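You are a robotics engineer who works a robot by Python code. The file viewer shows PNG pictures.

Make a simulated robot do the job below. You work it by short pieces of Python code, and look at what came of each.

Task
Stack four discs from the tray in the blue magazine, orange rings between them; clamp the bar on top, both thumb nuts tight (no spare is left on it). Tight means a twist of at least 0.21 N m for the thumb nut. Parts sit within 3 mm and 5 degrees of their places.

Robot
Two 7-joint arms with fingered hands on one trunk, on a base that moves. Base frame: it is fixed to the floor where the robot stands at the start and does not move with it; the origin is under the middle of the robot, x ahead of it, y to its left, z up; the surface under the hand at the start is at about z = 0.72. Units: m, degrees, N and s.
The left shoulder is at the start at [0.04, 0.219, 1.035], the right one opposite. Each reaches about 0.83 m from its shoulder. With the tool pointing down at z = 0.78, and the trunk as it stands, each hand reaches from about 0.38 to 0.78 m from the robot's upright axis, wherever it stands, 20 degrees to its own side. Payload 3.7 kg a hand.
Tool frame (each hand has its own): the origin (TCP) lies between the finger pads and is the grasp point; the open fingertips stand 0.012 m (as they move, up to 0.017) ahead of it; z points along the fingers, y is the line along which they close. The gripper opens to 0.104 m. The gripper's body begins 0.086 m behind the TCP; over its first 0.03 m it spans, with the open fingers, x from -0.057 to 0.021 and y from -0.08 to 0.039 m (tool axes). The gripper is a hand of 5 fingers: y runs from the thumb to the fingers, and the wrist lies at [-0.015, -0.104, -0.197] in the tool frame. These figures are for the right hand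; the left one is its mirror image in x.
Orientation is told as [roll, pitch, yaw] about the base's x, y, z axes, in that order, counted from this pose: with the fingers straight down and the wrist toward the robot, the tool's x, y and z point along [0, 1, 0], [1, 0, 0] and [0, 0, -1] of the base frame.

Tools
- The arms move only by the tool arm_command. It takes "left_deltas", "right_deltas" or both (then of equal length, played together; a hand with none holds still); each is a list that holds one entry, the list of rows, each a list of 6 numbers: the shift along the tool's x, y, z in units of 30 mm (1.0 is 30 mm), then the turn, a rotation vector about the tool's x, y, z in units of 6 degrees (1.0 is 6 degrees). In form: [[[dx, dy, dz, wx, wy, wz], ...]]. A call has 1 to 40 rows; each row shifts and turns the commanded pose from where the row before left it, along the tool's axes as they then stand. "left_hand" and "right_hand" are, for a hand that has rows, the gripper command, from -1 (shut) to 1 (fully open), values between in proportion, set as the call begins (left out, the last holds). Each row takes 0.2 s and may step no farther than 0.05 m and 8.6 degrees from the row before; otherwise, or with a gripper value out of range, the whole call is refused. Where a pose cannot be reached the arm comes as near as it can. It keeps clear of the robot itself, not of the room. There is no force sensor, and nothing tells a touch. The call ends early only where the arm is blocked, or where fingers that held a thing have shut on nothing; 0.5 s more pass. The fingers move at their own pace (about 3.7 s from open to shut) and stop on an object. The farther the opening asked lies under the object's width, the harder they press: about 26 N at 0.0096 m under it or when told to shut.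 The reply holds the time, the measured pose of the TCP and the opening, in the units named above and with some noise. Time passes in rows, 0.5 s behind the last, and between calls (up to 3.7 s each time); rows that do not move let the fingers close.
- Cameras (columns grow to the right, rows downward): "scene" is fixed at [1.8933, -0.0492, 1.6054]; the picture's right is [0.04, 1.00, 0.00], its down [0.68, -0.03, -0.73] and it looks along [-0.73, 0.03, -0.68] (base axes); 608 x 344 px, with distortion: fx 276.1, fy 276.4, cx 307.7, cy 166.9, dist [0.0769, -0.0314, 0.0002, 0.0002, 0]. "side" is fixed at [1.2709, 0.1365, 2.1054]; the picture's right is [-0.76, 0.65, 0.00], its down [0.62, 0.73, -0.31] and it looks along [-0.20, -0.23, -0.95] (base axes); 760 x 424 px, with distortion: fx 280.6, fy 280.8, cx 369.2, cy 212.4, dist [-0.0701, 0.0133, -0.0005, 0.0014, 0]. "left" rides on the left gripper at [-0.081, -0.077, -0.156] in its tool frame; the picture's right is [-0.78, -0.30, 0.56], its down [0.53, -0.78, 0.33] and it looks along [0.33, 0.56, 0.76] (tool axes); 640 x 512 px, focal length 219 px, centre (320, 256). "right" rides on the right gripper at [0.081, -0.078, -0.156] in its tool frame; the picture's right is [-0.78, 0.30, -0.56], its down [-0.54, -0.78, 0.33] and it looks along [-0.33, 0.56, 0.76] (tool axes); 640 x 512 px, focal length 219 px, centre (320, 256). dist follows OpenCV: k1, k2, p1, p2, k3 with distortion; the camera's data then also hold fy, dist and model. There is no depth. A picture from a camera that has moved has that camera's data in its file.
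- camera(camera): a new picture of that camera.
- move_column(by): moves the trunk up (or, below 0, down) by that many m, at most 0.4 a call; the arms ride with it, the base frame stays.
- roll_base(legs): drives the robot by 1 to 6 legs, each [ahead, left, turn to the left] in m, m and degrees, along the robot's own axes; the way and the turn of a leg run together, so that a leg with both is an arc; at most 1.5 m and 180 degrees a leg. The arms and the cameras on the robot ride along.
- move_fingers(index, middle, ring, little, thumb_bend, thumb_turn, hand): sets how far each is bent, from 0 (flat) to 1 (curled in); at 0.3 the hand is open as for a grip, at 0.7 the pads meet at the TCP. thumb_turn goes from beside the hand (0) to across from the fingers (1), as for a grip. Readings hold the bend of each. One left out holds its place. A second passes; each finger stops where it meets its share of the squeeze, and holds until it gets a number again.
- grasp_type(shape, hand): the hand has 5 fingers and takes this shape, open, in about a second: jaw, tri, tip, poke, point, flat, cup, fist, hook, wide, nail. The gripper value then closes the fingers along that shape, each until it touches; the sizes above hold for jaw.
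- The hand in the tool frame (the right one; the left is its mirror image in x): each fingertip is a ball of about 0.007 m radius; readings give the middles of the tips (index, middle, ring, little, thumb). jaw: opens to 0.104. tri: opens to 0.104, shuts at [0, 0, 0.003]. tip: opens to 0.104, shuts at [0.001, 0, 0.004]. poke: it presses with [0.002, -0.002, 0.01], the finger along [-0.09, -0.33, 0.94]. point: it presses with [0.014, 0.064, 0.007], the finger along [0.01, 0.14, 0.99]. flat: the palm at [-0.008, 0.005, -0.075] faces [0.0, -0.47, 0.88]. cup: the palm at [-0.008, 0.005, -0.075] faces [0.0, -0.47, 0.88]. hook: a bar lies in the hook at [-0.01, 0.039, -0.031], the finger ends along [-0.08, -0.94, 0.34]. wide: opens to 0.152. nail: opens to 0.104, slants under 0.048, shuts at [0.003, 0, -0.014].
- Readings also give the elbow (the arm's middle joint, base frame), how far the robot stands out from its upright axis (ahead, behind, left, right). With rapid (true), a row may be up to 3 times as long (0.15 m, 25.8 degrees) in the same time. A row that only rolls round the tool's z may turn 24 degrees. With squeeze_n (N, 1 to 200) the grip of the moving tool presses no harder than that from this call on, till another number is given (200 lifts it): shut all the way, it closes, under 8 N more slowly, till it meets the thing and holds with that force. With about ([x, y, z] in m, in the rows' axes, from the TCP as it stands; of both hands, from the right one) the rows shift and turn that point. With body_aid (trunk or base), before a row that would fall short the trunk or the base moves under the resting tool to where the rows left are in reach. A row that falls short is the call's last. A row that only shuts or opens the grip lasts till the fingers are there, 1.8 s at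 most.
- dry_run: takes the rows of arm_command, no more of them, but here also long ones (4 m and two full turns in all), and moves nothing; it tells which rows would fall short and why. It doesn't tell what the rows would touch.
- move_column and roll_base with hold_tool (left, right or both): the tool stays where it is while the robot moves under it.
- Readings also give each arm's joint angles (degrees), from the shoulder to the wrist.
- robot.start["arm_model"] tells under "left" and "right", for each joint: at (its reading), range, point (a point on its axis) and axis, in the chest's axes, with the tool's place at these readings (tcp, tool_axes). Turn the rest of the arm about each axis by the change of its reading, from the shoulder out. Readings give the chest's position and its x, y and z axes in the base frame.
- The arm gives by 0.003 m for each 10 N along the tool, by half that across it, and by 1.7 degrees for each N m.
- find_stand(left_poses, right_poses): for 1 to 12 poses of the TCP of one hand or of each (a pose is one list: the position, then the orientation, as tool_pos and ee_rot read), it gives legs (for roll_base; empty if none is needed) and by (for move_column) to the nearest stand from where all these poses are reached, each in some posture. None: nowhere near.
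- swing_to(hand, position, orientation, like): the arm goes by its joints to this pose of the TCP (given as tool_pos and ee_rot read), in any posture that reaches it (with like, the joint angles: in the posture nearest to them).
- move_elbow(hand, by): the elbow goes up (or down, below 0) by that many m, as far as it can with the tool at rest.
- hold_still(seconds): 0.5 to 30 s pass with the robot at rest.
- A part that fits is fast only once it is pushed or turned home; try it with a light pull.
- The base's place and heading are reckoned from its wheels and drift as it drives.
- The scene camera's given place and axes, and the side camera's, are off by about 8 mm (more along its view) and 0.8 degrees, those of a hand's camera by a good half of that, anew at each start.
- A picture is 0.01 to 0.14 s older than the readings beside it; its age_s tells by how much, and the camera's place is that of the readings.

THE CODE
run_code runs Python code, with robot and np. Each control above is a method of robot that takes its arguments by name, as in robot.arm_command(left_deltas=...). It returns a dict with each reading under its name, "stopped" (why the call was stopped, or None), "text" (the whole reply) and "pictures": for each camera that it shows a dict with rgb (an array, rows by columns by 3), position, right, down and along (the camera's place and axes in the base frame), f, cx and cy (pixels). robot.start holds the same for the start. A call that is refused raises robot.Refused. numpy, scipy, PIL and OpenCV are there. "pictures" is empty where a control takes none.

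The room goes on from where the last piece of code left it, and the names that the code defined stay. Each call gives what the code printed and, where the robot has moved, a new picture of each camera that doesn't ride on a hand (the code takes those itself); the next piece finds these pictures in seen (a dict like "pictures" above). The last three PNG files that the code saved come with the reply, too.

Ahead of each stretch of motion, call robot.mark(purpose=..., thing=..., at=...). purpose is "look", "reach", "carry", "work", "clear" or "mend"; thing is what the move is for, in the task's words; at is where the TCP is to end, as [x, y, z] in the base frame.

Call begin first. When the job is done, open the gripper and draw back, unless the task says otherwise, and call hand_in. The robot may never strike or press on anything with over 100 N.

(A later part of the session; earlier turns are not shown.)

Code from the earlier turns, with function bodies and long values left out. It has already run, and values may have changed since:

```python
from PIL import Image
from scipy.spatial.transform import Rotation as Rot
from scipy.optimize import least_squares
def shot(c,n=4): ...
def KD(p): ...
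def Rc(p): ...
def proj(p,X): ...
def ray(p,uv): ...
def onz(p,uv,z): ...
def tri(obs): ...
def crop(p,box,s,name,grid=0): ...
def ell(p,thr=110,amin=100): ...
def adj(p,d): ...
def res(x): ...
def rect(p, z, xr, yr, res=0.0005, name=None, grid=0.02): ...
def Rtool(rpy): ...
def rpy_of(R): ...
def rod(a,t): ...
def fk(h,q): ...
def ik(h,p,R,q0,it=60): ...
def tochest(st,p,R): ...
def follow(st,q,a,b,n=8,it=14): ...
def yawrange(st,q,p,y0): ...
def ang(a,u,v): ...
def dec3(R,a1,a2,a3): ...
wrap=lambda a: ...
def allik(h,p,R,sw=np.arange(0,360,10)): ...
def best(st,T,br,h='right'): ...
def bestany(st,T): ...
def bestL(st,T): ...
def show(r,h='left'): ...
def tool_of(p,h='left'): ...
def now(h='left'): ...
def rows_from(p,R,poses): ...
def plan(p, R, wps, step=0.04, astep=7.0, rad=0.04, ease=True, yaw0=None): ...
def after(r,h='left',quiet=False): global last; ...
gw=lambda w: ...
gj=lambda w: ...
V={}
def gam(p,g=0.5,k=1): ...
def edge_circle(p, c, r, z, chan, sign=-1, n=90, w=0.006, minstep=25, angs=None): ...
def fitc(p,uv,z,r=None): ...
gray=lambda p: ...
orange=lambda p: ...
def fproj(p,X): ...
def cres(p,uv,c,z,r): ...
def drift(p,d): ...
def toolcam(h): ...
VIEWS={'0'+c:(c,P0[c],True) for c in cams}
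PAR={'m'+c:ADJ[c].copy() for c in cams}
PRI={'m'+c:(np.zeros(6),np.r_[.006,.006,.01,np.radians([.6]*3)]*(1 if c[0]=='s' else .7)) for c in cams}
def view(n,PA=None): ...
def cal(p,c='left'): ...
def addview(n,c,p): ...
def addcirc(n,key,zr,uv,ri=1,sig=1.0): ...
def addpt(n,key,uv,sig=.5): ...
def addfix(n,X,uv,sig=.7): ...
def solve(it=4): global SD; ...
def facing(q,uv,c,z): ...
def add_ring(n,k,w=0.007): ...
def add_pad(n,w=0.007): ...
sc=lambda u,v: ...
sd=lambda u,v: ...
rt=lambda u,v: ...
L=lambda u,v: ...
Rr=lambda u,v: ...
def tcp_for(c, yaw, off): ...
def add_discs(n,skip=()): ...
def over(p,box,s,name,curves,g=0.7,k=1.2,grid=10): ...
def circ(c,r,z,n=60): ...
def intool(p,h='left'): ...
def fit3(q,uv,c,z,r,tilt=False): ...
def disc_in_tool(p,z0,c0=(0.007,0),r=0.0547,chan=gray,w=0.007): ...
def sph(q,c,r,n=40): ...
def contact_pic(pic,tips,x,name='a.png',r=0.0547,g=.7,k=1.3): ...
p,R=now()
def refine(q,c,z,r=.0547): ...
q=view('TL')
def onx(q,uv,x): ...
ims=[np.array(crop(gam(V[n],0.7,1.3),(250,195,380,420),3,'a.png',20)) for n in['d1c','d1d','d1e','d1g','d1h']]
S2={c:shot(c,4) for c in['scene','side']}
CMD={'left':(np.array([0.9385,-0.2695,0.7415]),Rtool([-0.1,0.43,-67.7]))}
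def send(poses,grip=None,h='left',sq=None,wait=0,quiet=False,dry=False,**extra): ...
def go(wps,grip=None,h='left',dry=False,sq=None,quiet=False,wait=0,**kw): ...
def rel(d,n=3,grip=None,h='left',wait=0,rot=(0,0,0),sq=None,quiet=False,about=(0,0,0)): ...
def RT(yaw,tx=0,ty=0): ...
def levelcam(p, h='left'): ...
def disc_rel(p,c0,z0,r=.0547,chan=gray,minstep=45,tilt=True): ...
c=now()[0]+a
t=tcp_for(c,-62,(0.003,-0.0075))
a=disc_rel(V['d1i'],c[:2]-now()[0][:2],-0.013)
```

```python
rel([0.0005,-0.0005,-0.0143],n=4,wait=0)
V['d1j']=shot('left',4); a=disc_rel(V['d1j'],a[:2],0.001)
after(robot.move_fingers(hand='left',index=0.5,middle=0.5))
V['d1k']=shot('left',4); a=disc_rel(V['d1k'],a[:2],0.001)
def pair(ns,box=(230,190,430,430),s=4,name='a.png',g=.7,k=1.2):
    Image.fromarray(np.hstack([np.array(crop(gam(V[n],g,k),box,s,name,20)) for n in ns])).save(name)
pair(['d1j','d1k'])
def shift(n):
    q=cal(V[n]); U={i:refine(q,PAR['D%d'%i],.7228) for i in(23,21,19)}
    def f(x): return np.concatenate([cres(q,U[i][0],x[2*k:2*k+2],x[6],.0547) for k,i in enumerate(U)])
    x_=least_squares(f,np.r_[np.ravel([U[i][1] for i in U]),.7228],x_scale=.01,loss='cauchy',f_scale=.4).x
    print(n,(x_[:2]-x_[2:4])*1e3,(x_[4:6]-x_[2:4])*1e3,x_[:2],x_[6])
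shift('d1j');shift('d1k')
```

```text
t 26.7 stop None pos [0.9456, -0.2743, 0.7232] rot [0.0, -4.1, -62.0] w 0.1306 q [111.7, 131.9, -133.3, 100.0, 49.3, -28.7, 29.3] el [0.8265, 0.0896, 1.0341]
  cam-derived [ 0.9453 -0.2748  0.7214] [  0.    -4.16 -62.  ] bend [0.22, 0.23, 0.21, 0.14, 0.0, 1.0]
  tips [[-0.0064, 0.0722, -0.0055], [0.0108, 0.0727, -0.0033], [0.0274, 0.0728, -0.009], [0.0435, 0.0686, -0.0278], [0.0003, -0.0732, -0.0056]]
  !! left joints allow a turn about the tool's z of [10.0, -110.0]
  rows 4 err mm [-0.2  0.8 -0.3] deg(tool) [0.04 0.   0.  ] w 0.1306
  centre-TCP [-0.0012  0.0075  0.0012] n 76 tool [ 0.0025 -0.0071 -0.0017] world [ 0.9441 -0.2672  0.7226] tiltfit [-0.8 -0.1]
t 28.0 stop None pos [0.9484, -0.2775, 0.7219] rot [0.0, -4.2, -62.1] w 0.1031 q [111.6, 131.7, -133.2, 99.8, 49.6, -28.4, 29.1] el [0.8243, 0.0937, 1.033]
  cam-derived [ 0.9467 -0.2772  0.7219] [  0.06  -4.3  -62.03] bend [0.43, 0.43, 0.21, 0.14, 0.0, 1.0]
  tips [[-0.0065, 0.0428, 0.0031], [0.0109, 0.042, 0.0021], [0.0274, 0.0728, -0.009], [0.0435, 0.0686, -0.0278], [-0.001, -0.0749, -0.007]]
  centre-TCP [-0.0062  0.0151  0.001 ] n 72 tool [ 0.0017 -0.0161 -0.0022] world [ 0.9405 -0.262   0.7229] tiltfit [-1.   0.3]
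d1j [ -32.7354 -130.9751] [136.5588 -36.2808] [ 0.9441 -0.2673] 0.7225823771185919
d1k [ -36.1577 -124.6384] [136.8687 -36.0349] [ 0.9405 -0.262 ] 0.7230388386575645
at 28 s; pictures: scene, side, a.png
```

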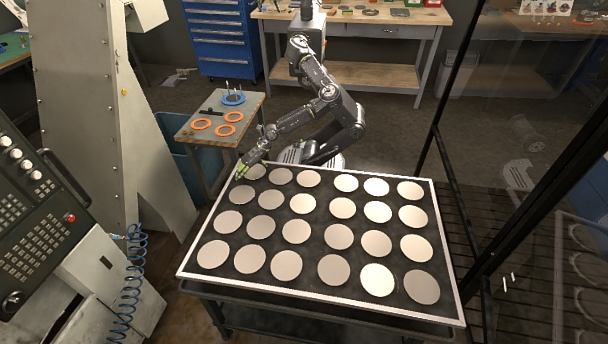

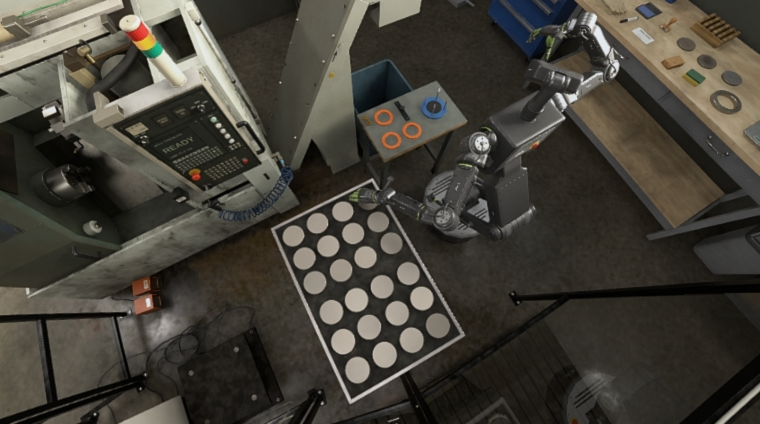

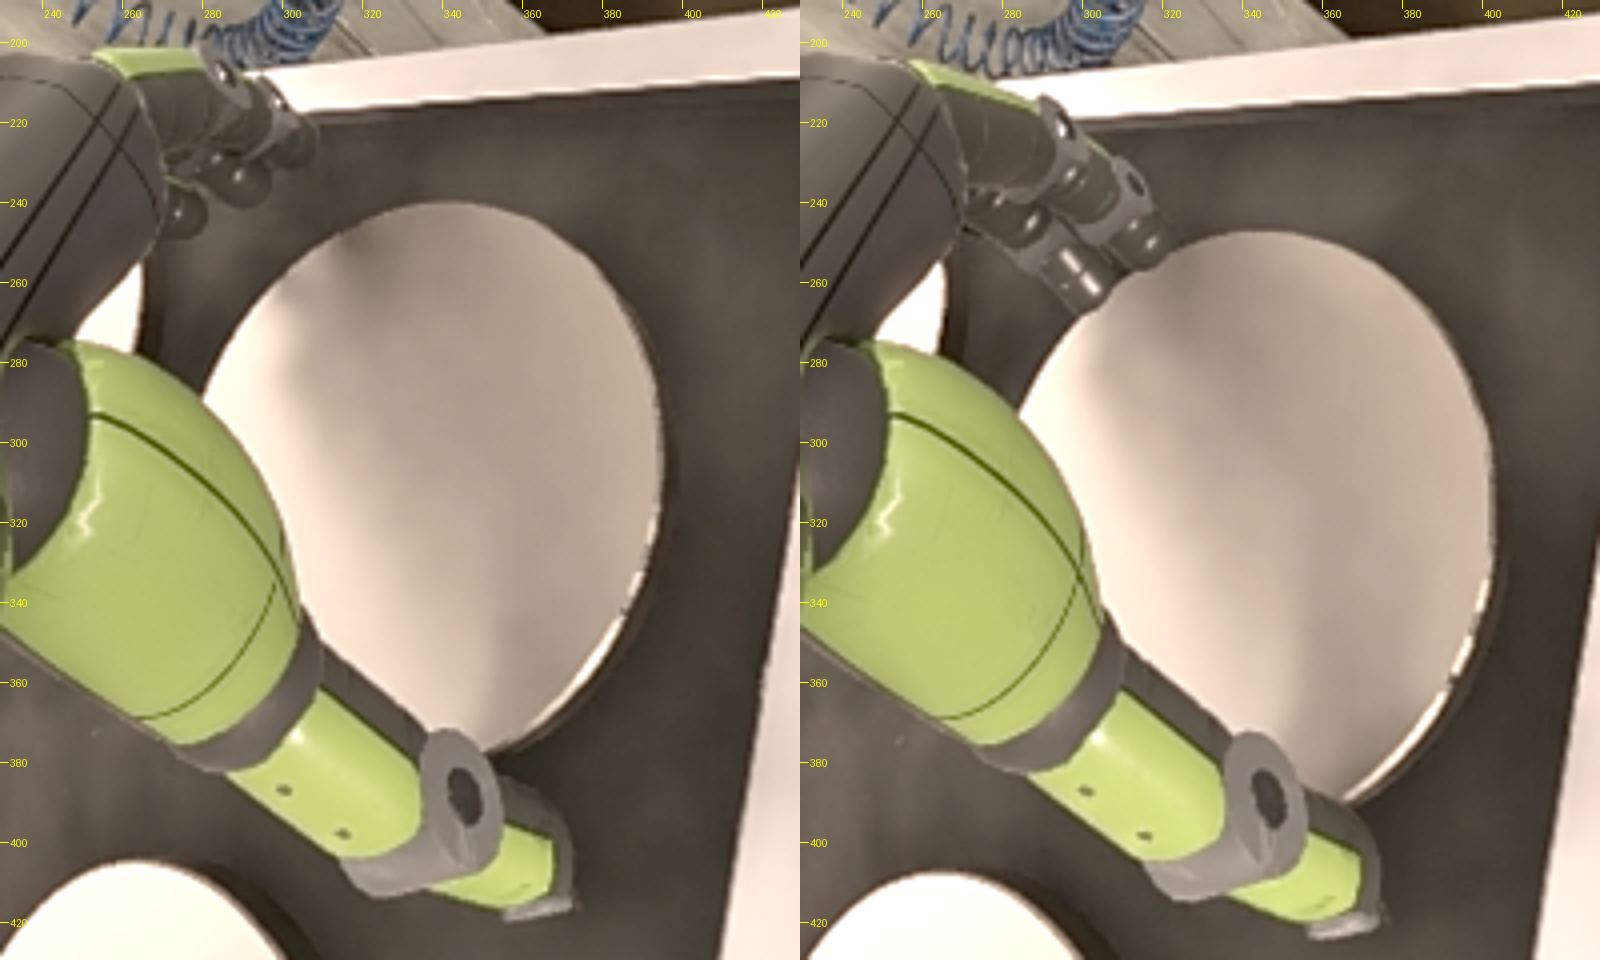

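```python
p,R=now()
robot.mark(purpose='carry',thing='disc',at=[p[0],p[1],0.73])
rel([0.001,-0.002,0.008],n=4)
V['d1l']=shot('left',4); a=disc_rel(V['d1l'],a[:2],0.0)
pair(['d1k','d1l'])
```

```text
t 29.3 stop None pos [0.9471, -0.2789, 0.7303] rot [0.0, -4.4, -62.2] w 0.089 q [111.7, 131.9, -131.9, 100.4, 50.7, -29.6, 27.8] el [0.8221, 0.09, 1.0314]
  cam-derived [ 0.9463 -0.2774  0.7305] [ -0.02  -4.4  -62.2 ] bend [0.53, 0.51, 0.21, 0.14, 0.08, 1.0]
  tips [[-0.0064, 0.0306, 0.0034], [0.0094, 0.0321, 0.0028], [0.0274, 0.0728, -0.009], [0.0435, 0.0686, -0.0278], [-0.0002, -0.0733, -0.0072]]
  !! left joints allow a turn about the tool's z of [10.0, -110.0]
  rows 4 err mm [-0.2  0.2  0.8] deg(tool) [-0.2  -0.04  0.2 ] w 0.089
  centre-TCP [-0.0093  0.0214 -0.0081] n 82 tool [ 0.0017 -0.0238  0.0063] world [ 0.937  -0.256   0.7225] tiltfit [-1.1 -0. ]
at 29 s; pictures: scene, side, a.png
```

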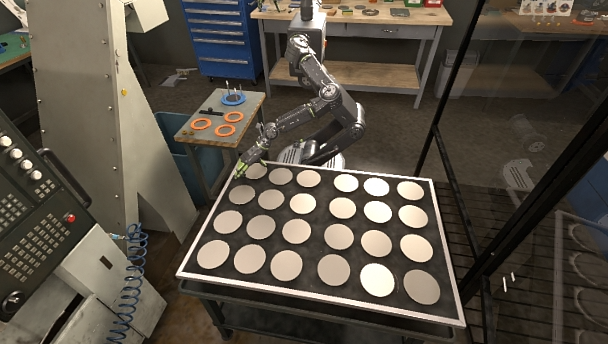

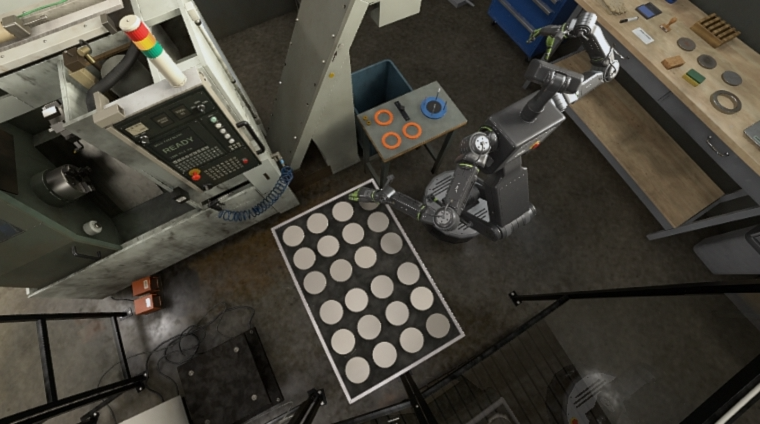

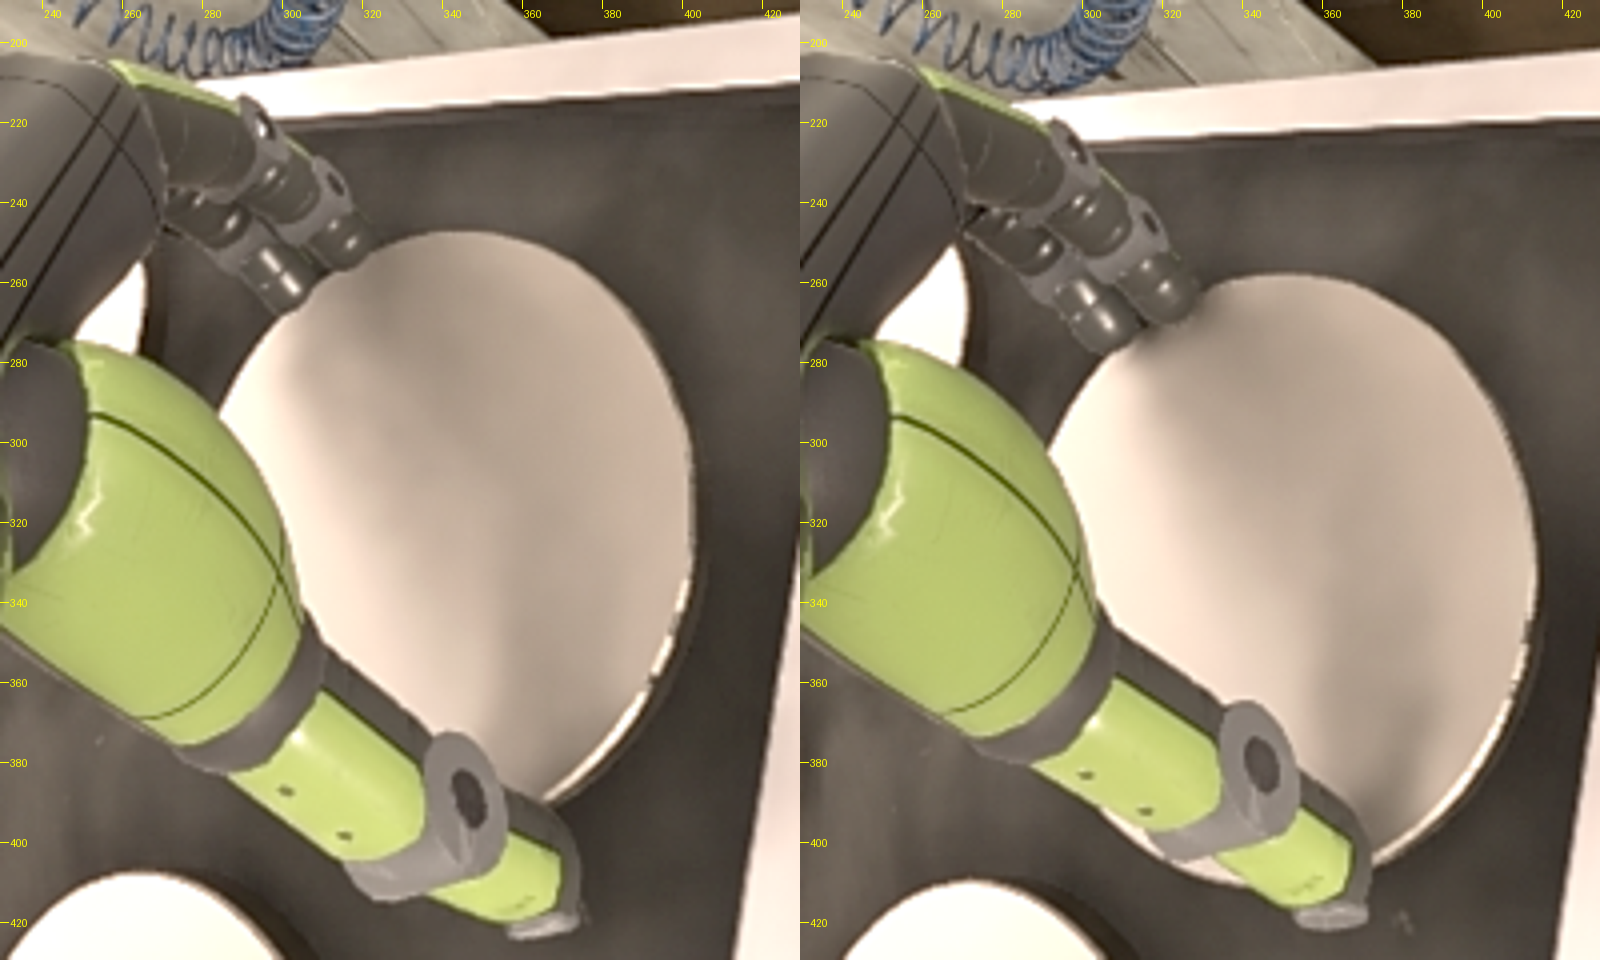

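```python
c=now()[0]+a; t=tcp_for(c,-62,(0.0025,-0.001))
robot.mark(purpose='mend',thing='disc',at=[t[0],t[1],0.718])
go([[t[0],t[1],0.734,-62,-2.4,0]],grip=gw(0.118),step=0.005,astep=1.5,wait=1,sq=16)
V['d1m']=shot('left',4); a=disc_rel(V['d1m'],c[:2]-now()[0][:2],-0.011)
def lev(a,yaw): return Rtool([0,0,yaw]).T@a
print(lev(a,-62))
d=Rtool([0,0,-62])@(lev(a,-62)-[0.0025,-0.001,0]); d[2]=0.718-CMD['left'][0][2]; print(d)
rel(d,n=4)
V['d1n']=shot('left',4); a=disc_rel(V['d1n'],a[:2]-d[:2],0.001)
after(robot.move_fingers(hand='left',index=0.47,middle=0.47))
V['d1o']=shot('left',4); a=disc_rel(V['d1o'],a[:2],0.001)
pair(['d1m','d1n','d1o'],box=(250,195,410,420),s=4)
```

```text
t 31.3 stop None pos [0.9352, -0.2589, 0.7348] rot [0.0, -2.4, -62.1] w 0.119 q [108.3, 134.2, -129.8, 104.4, 51.0, -31.7, 28.3] el [0.8198, 0.1063, 1.0402]
  cam-derived [ 0.9341 -0.2587  0.7339] [  0.09  -2.45 -62.02] bend [0.26, 0.26, 0.26, 0.21, 0.05, 0.97]
  tips [[-0.0074, 0.0654, -0.0009], [0.0107, 0.0668, -0.0008], [0.028, 0.0661, -0.0043], [0.0438, 0.0639, -0.0241], [-0.0007, -0.0661, -0.0026]]
  !! left joints allow a turn about the tool's z of [10.0, -100.0]
  rows 8 err mm [-1.2 -0.7 -0.1] deg(tool) [-0.05  0.09  0.02] w 0.119
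  centre-TCP [ 0.0033  0.0018 -0.011 ] n 80 tool [ 0.0037 -0.0005  0.011 ] world [ 0.9373 -0.2569  0.7228] tiltfit [-1.  -0.2]
[ 0.0037 -0.      0.011 ]
[ 0.0015 -0.0003 -0.016 ]
t 32.6 stop None pos [0.9363, -0.2606, 0.7205] rot [-0.1, -2.2, -62.1] w 0.1184 q [110.1, 133.4, -132.8, 102.0, 50.1, -29.9, 28.5] el [0.8209, 0.0997, 1.034]
  cam-derived [ 0.9356 -0.259   0.7182] [ -0.04  -2.2  -62.02] bend [0.26, 0.26, 0.26, 0.21, 0.06, 0.98]
  tips [[-0.0074, 0.0654, -0.0009], [0.0107, 0.0668, -0.0008], [0.028, 0.0661, -0.0043], [0.0438, 0.0639, -0.0241], [0.0004, -0.0662, -0.0025]]
  !! left joints allow a turn about the tool's z of [10.0, -110.0]
  rows 4 err mm [-1.2 -0.6  0.2] deg(tool) [ 0.2  -0.04  0.02] w 0.1184
  centre-TCP [0.0016 0.003  0.0039] n 70 tool [ 0.0028 -0.0017 -0.0039] world [ 0.9372 -0.256   0.7221] tiltfit [-1.8 -0.4]
t 33.9 stop None pos [0.939, -0.2626, 0.7202] rot [-0.1, -2.8, -62.2] w 0.105 q [110.3, 133.5, -132.7, 102.0, 49.8, -29.5, 28.5] el [0.8225, 0.1015, 1.0355]
  cam-derived [ 0.936  -0.2613  0.7197] [  0.02  -2.83 -62.14] bend [0.36, 0.35, 0.26, 0.21, 0.1, 0.98]
  tips [[-0.0068, 0.0523, 0.0036], [0.0118, 0.0528, 0.002], [0.028, 0.0661, -0.0043], [0.0438, 0.0639, -0.0241], [-0.0002, -0.068, -0.002]]
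  centre-TCP [-0.001   0.0079  0.0026] n 66 tool [ 0.0028 -0.0073 -0.0029] world [ 0.935  -0.2534  0.7223] tiltfit [-1.4  0. ]
at 34 s; pictures: scene, side, a.png
```

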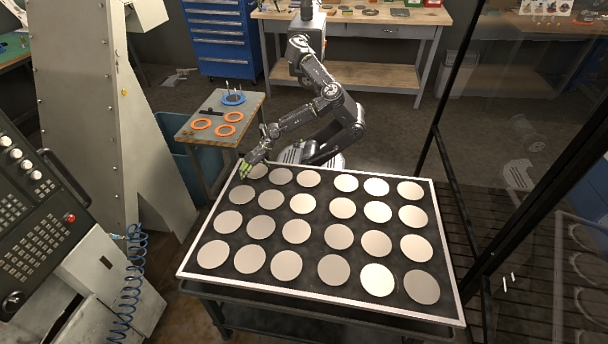

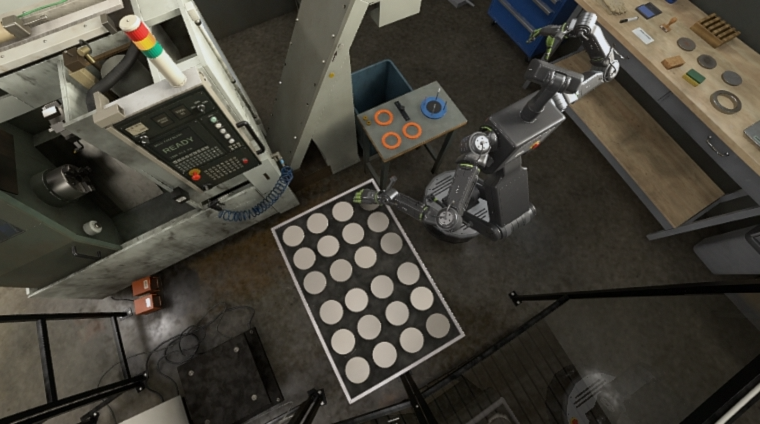

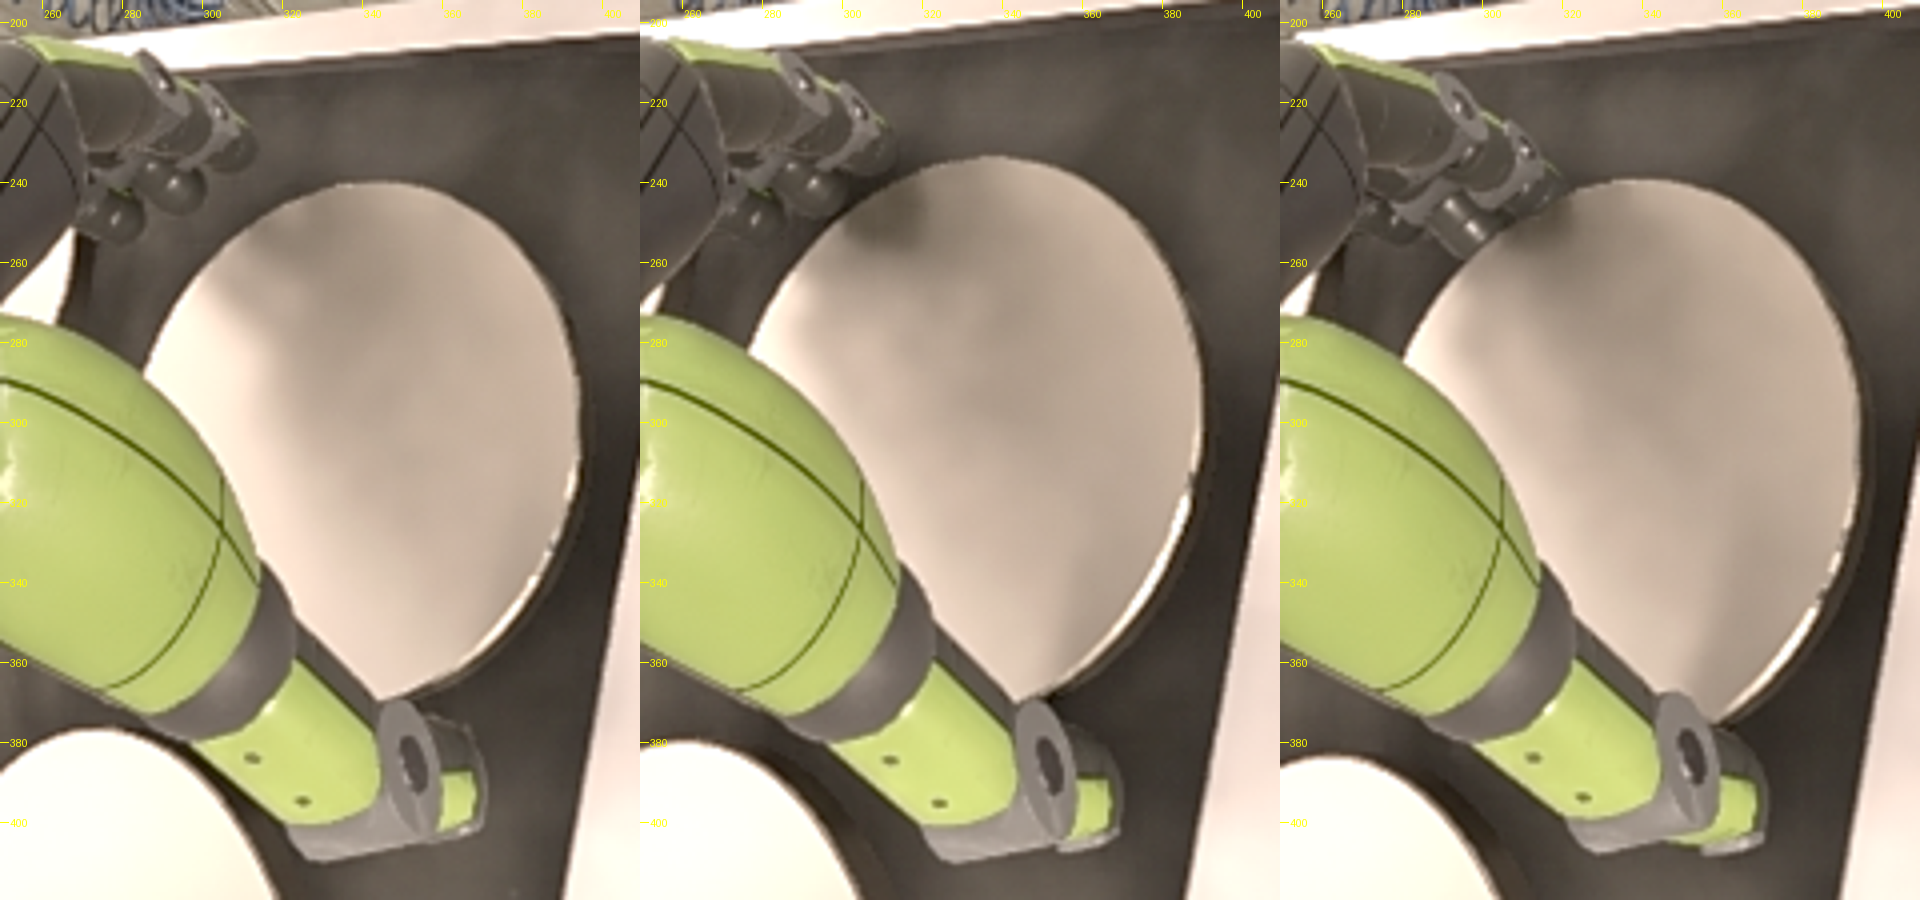

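```python
p,R=now()
robot.mark(purpose='carry',thing='disc',at=[p[0],p[1],0.728])
rel([0.0005,-0.001,0.010],n=4)
V['d1p']=shot('left',4); a=disc_rel(V['d1p'],a[:2],0.0)
pair(['d1o','d1p'])
```

```text
t 35.2 stop None pos [0.9383, -0.2602, 0.7302] rot [0.1, -2.4, -62.0] w 0.0979 q [108.6, 133.4, -130.7, 103.3, 50.8, -30.8, 28.7] el [0.8207, 0.1014, 1.04]
  cam-derived [ 0.936  -0.2603  0.7308] [  0.04  -2.45 -61.85] bend [0.39, 0.41, 0.26, 0.21, 0.05, 0.97]
  tips [[-0.0063, 0.0468, 0.0042], [0.011, 0.0444, 0.0018], [0.028, 0.0661, -0.0043], [0.0438, 0.0639, -0.0241], [0.001, -0.0658, -0.0027]]
  !! left joints allow a turn about the tool's z of [10.0, -100.0]
  rows 4 err mm [-1.3 -1.   2.8] deg(tool) [-0.05  0.05 -0.15] w 0.0979
  centre-TCP [-0.002   0.0108 -0.0067] n 71 tool [ 0.0033 -0.0107  0.0062] world [ 0.9339 -0.2495  0.7241] tiltfit [-0.3  0.4]
at 35 s; pictures: scene, side, a.png
```

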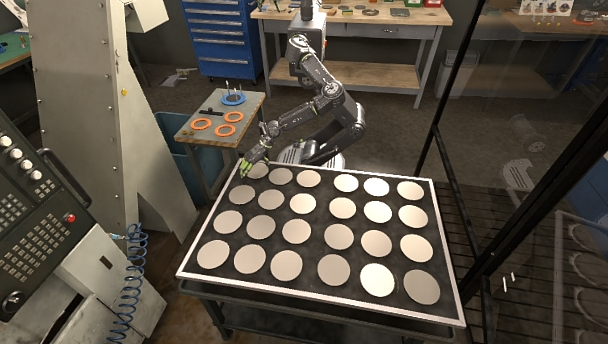

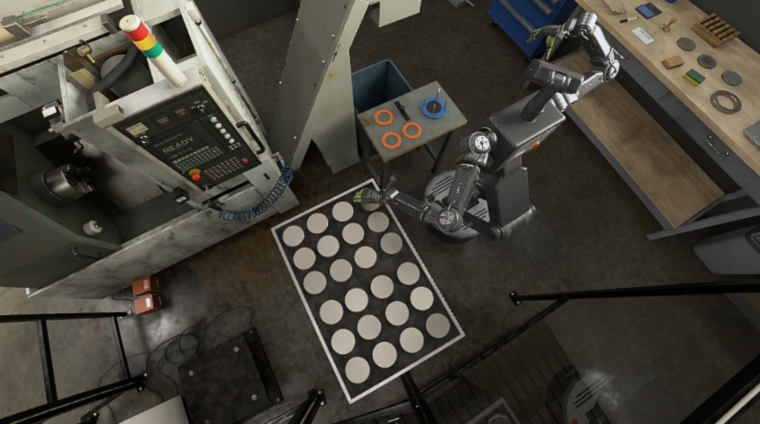

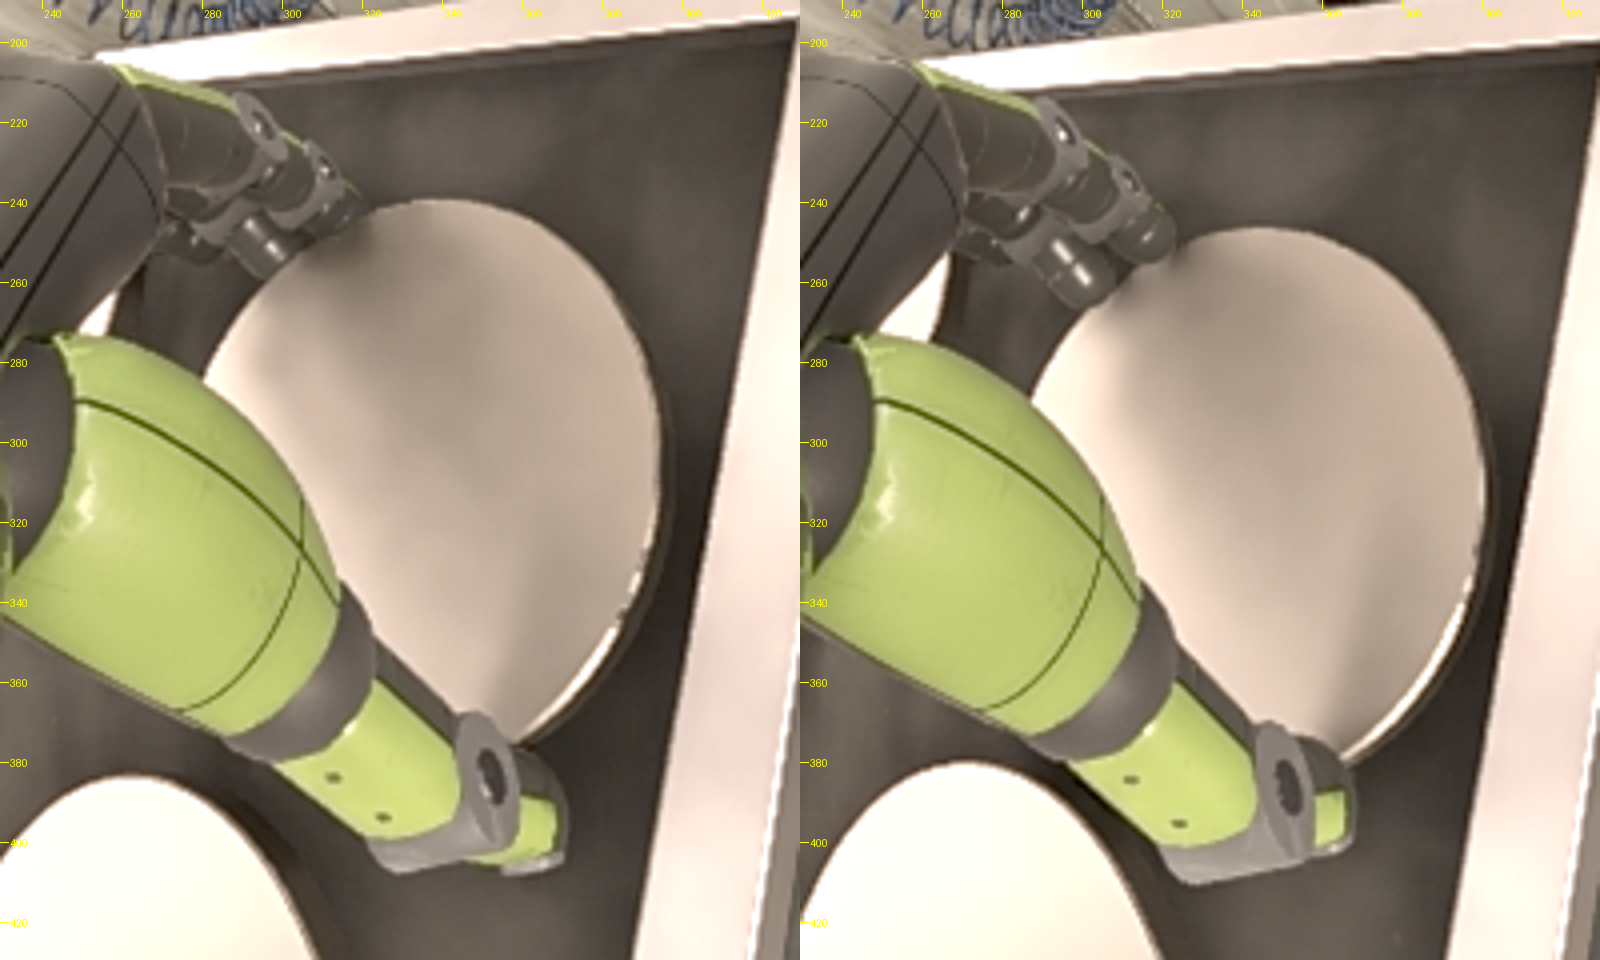

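```python
def addview(n,c,p): VIEWS[n]=(c,p,False); PAR['v'+n]=np.zeros(6); PRI['v'+n]=(np.zeros(6),np.r_[[.0008]*3,np.radians([.08]*3)])
for k in PRI:
    if k[0]=='v': PRI[k]=(np.zeros(6),np.r_[[.0008]*3,np.radians([.08]*3)])
for n in['d1c','d1e','d1n']: addview(n,'left',V[n]); add_discs(n,skip=(23,) if n=='d1n' else ())
def blob(p,uv,w=4):
    g=gray(p); u,v=np.round(uv).astype(int); s_=g[v-w:v+w+1,u-w:u+w+1]; s_=np.clip(s_-(np.median(s_)+s_.max())/2,0,None); yy,xx=np.mgrid[-w:w+1,-w:w+1]
    return np.array([u+(s_*xx).sum()/s_.sum(),v+(s_*yy).sum()/s_.sum()])
for key,o in dict(sp1=[('d1c',(224,446)),('d1b',(246.3,432.3)),('d1a',(298.7,420.3))],sp2=[('d1c',(374,397)),('d1b',(385,385)),('d1a',(417,381))]).items():
    o=[(n,blob(V[n],uv)) for n,uv in o]; X,e=tri([(view(n),uv) for n,uv in o]); print(X,e); PAR[key]=X
    for n,uv in o: addpt(n,key,uv)
solve()
for k in ['dzr','sp1','sp2','rzr','pzr']: print(k,PAR[k],(SD[k]*1e3).round(2))
q=view('d1c'); z=PAR['dzr'][0]
over(q,(140,370,370,512),6,'a.png',[(circ(PAR['D%d'%i],.055,z-t),col) for i in(19,21) for t,col in((0,'red'),(0.008,'cyan'),(0.011,'lime'))],g=.9,k=3)
contact_pic(V['d1o'],np.array([[-0.0068, 0.0523, 0.0036], [0.0118, 0.0528, 0.002], [0.028, 0.0661, -0.0043], [0.0438, 0.0639, -0.0241], [-0.0002, -0.068, -0.002]]),np.array([0,0,1.]),'b.png')
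crop(gam(V['d1o'],.8,2),(340,280,420,410),9,'c.png',10)
```

```text
d1c 19 [ 1.1154 -0.1714  0.0548] 35
d1c 21 [ 0.9782 -0.1356  0.0548] 46
d1c 23 [ 0.9456 -0.2676  0.0551] 40
d1e 19 [ 1.1136 -0.1715  0.0545] 57
d1e 21 [ 0.977  -0.1362  0.0545] 52
d1e 23 [ 0.9441 -0.2676  0.0548] 57
d1n 21 [ 0.976  -0.1367  0.054 ] 54
[ 1.0448 -0.1534  0.7166] [array([ 0.6, -0.7]), array([-0.7,  0.5]), array([0.2, 0.1])]
[ 0.9021 -0.2061  0.7266] [array([1.9, 0.3]), array([-2.1,  0.8]), array([ 0.3, -0.8])]
{'0scene': 0.18, '0side': 0.17, '0left': 0.33, '0right': 0.24, '1L': 0.21, '1R': 0.24, 'd1a': 0.35, 'TL': 0.96, 'TR': 0.77, 'd1b': 0.43, 'd1c': 0.49, 'd1e': 0.36, 'd1n': 0.34}
left [-4.104   2.7134 13.6912] [-0.4803  0.2524  0.5657] sd [0.6  0.47 2.25] [0.09 0.11 0.1 ]
right [ 1.9942 -0.1979  2.017 ] [0.4505 0.2091 0.3245] sd [0.79 0.69 2.01] [0.14 0.14 0.11]
dzr [0.7232 0.0545] [1.89 0.19]
sp1 [ 1.048  -0.1517  0.7136] [2.7  1.38 2.62]
sp2 [ 0.9042 -0.2049  0.7195] [1.93 1.21 3.97]
rzr [0.729  0.054  0.0376] [2.73 0.28 0.31]
pzr [0.7361 0.046 ] [2.91 0.25]
at 35 s; pictures: a.png, b.png, c.png
```

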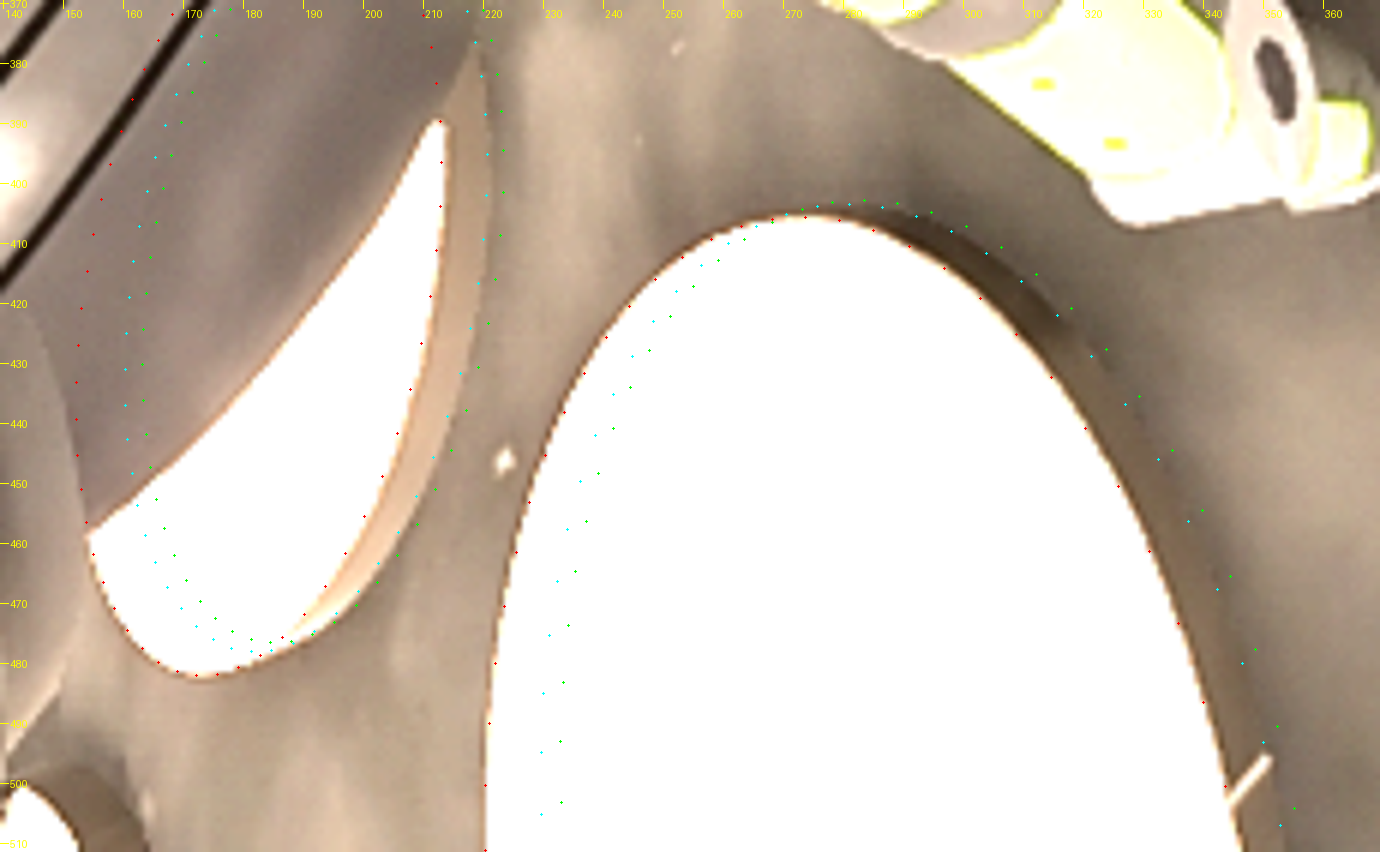

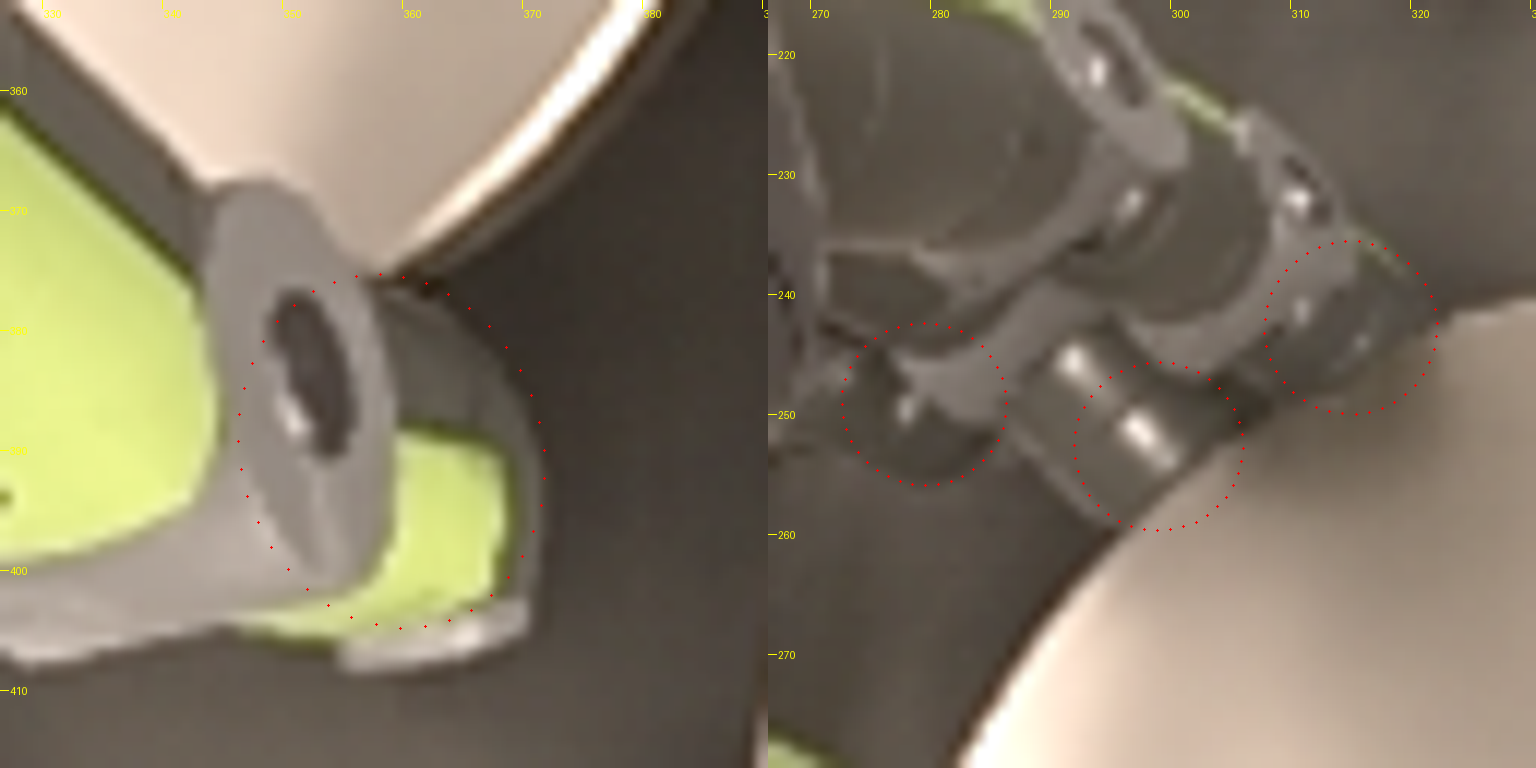

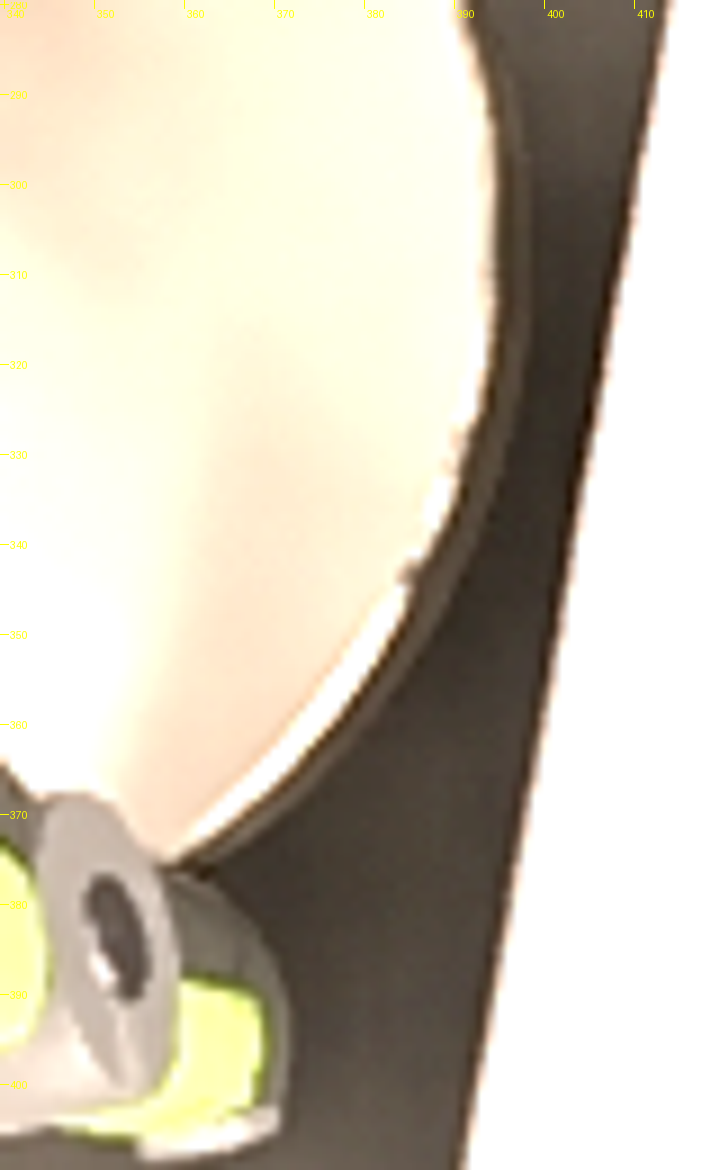

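```python
c=now()[0]+a; t=tcp_for(c,-62,(0.005,-0.0005)); t2=tcp_for(c,-62,(0.005,-0.011))
robot.mark(purpose='mend',thing='disc',at=[t2[0],t2[1],0.718])
go([[t[0]+.001,t[1]+.0007,0.733,-62,-2.6,0]],grip=gw(0.118),step=0.004,astep=1.5,wait=0,sq=200,quiet=True)
go([[t[0]+.001,t[1]+.0007,0.7195,-62,-2.6,0],[t2[0]+.001,t2[1]+.0007,0.7175,-62,-2.6,0]],step=0.005,rad=0.003)
V['d1q']=shot('left',4); a=disc_rel(V['d1q'],c[:2]-now()[0][:2],0.003)
after(robot.move_fingers(hand='left',index=0.5,middle=0.5,ring=0.5))
V['d1r']=shot('left',4); a=disc_rel(V['d1r'],a[:2],0.003)
pair(['d1q','d1r'])
```

```text
!! left joints allow a turn about the tool's z of [10.0, -100.0]
  rows 5 err mm [-0.2  1.   0.4] deg(tool) [ 0.15  0.07 -0.11] w 0.1172
t 38.4 stop None pos [0.9354, -0.2591, 0.719] rot [0.0, -2.0, -62.0] w 0.1209 q [111.0, 133.7, -133.1, 102.0, 49.8, -30.7, 28.2] el [0.8189, 0.0987, 1.0299]
  cam-derived [ 0.935  -0.2581  0.7177] [  0.08  -2.03 -61.81] bend [0.27, 0.26, 0.25, 0.2, 0.01, 0.98]
  tips [[-0.0063, 0.0657, -0.0009], [0.0113, 0.0652, -0.0002], [0.0273, 0.0667, -0.0023], [0.0438, 0.0639, -0.0241], [-0.0013, -0.0678, -0.0029]]
  !! left joints allow a turn about the tool's z of [10.0, -100.0]
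  rows 7 err mm [-0.7  2.8  0.2] deg(tool) [ 0.57  0.09 -0.19] w 0.1209
  centre-TCP [-0.0002  0.0094  0.0047] n 66 tool [ 0.0043 -0.0083 -0.005 ] world [ 0.9347 -0.2487  0.7225] tiltfit [-1.1  0.2]
t 39.5 stop None pos [0.9375, -0.2646, 0.7223] rot [-0.1, -3.4, -62.2] w 0.1032 q [111.4, 134.0, -133.0, 102.0, 49.2, -29.7, 28.2] el [0.8188, 0.1008, 1.0317]
  cam-derived [ 0.9367 -0.2639  0.721 ] [ -0.14  -3.31 -62.14] bend [0.39, 0.4, 0.44, 0.2, 0.0, 0.95]
  tips [[-0.0066, 0.0465, 0.0033], [0.0111, 0.048, 0.0025], [0.028, 0.0405, 0.0025], [0.0442, 0.0641, -0.0233], [-0.0041, -0.0708, -0.0041]]
  centre-TCP [-0.0027  0.0128  0.0024] n 61 tool [ 0.0036 -0.0124 -0.0031] world [ 0.934  -0.2511  0.7234] tiltfit [-1.1  0.2]
at 40 s; pictures: scene, side, a.png
```

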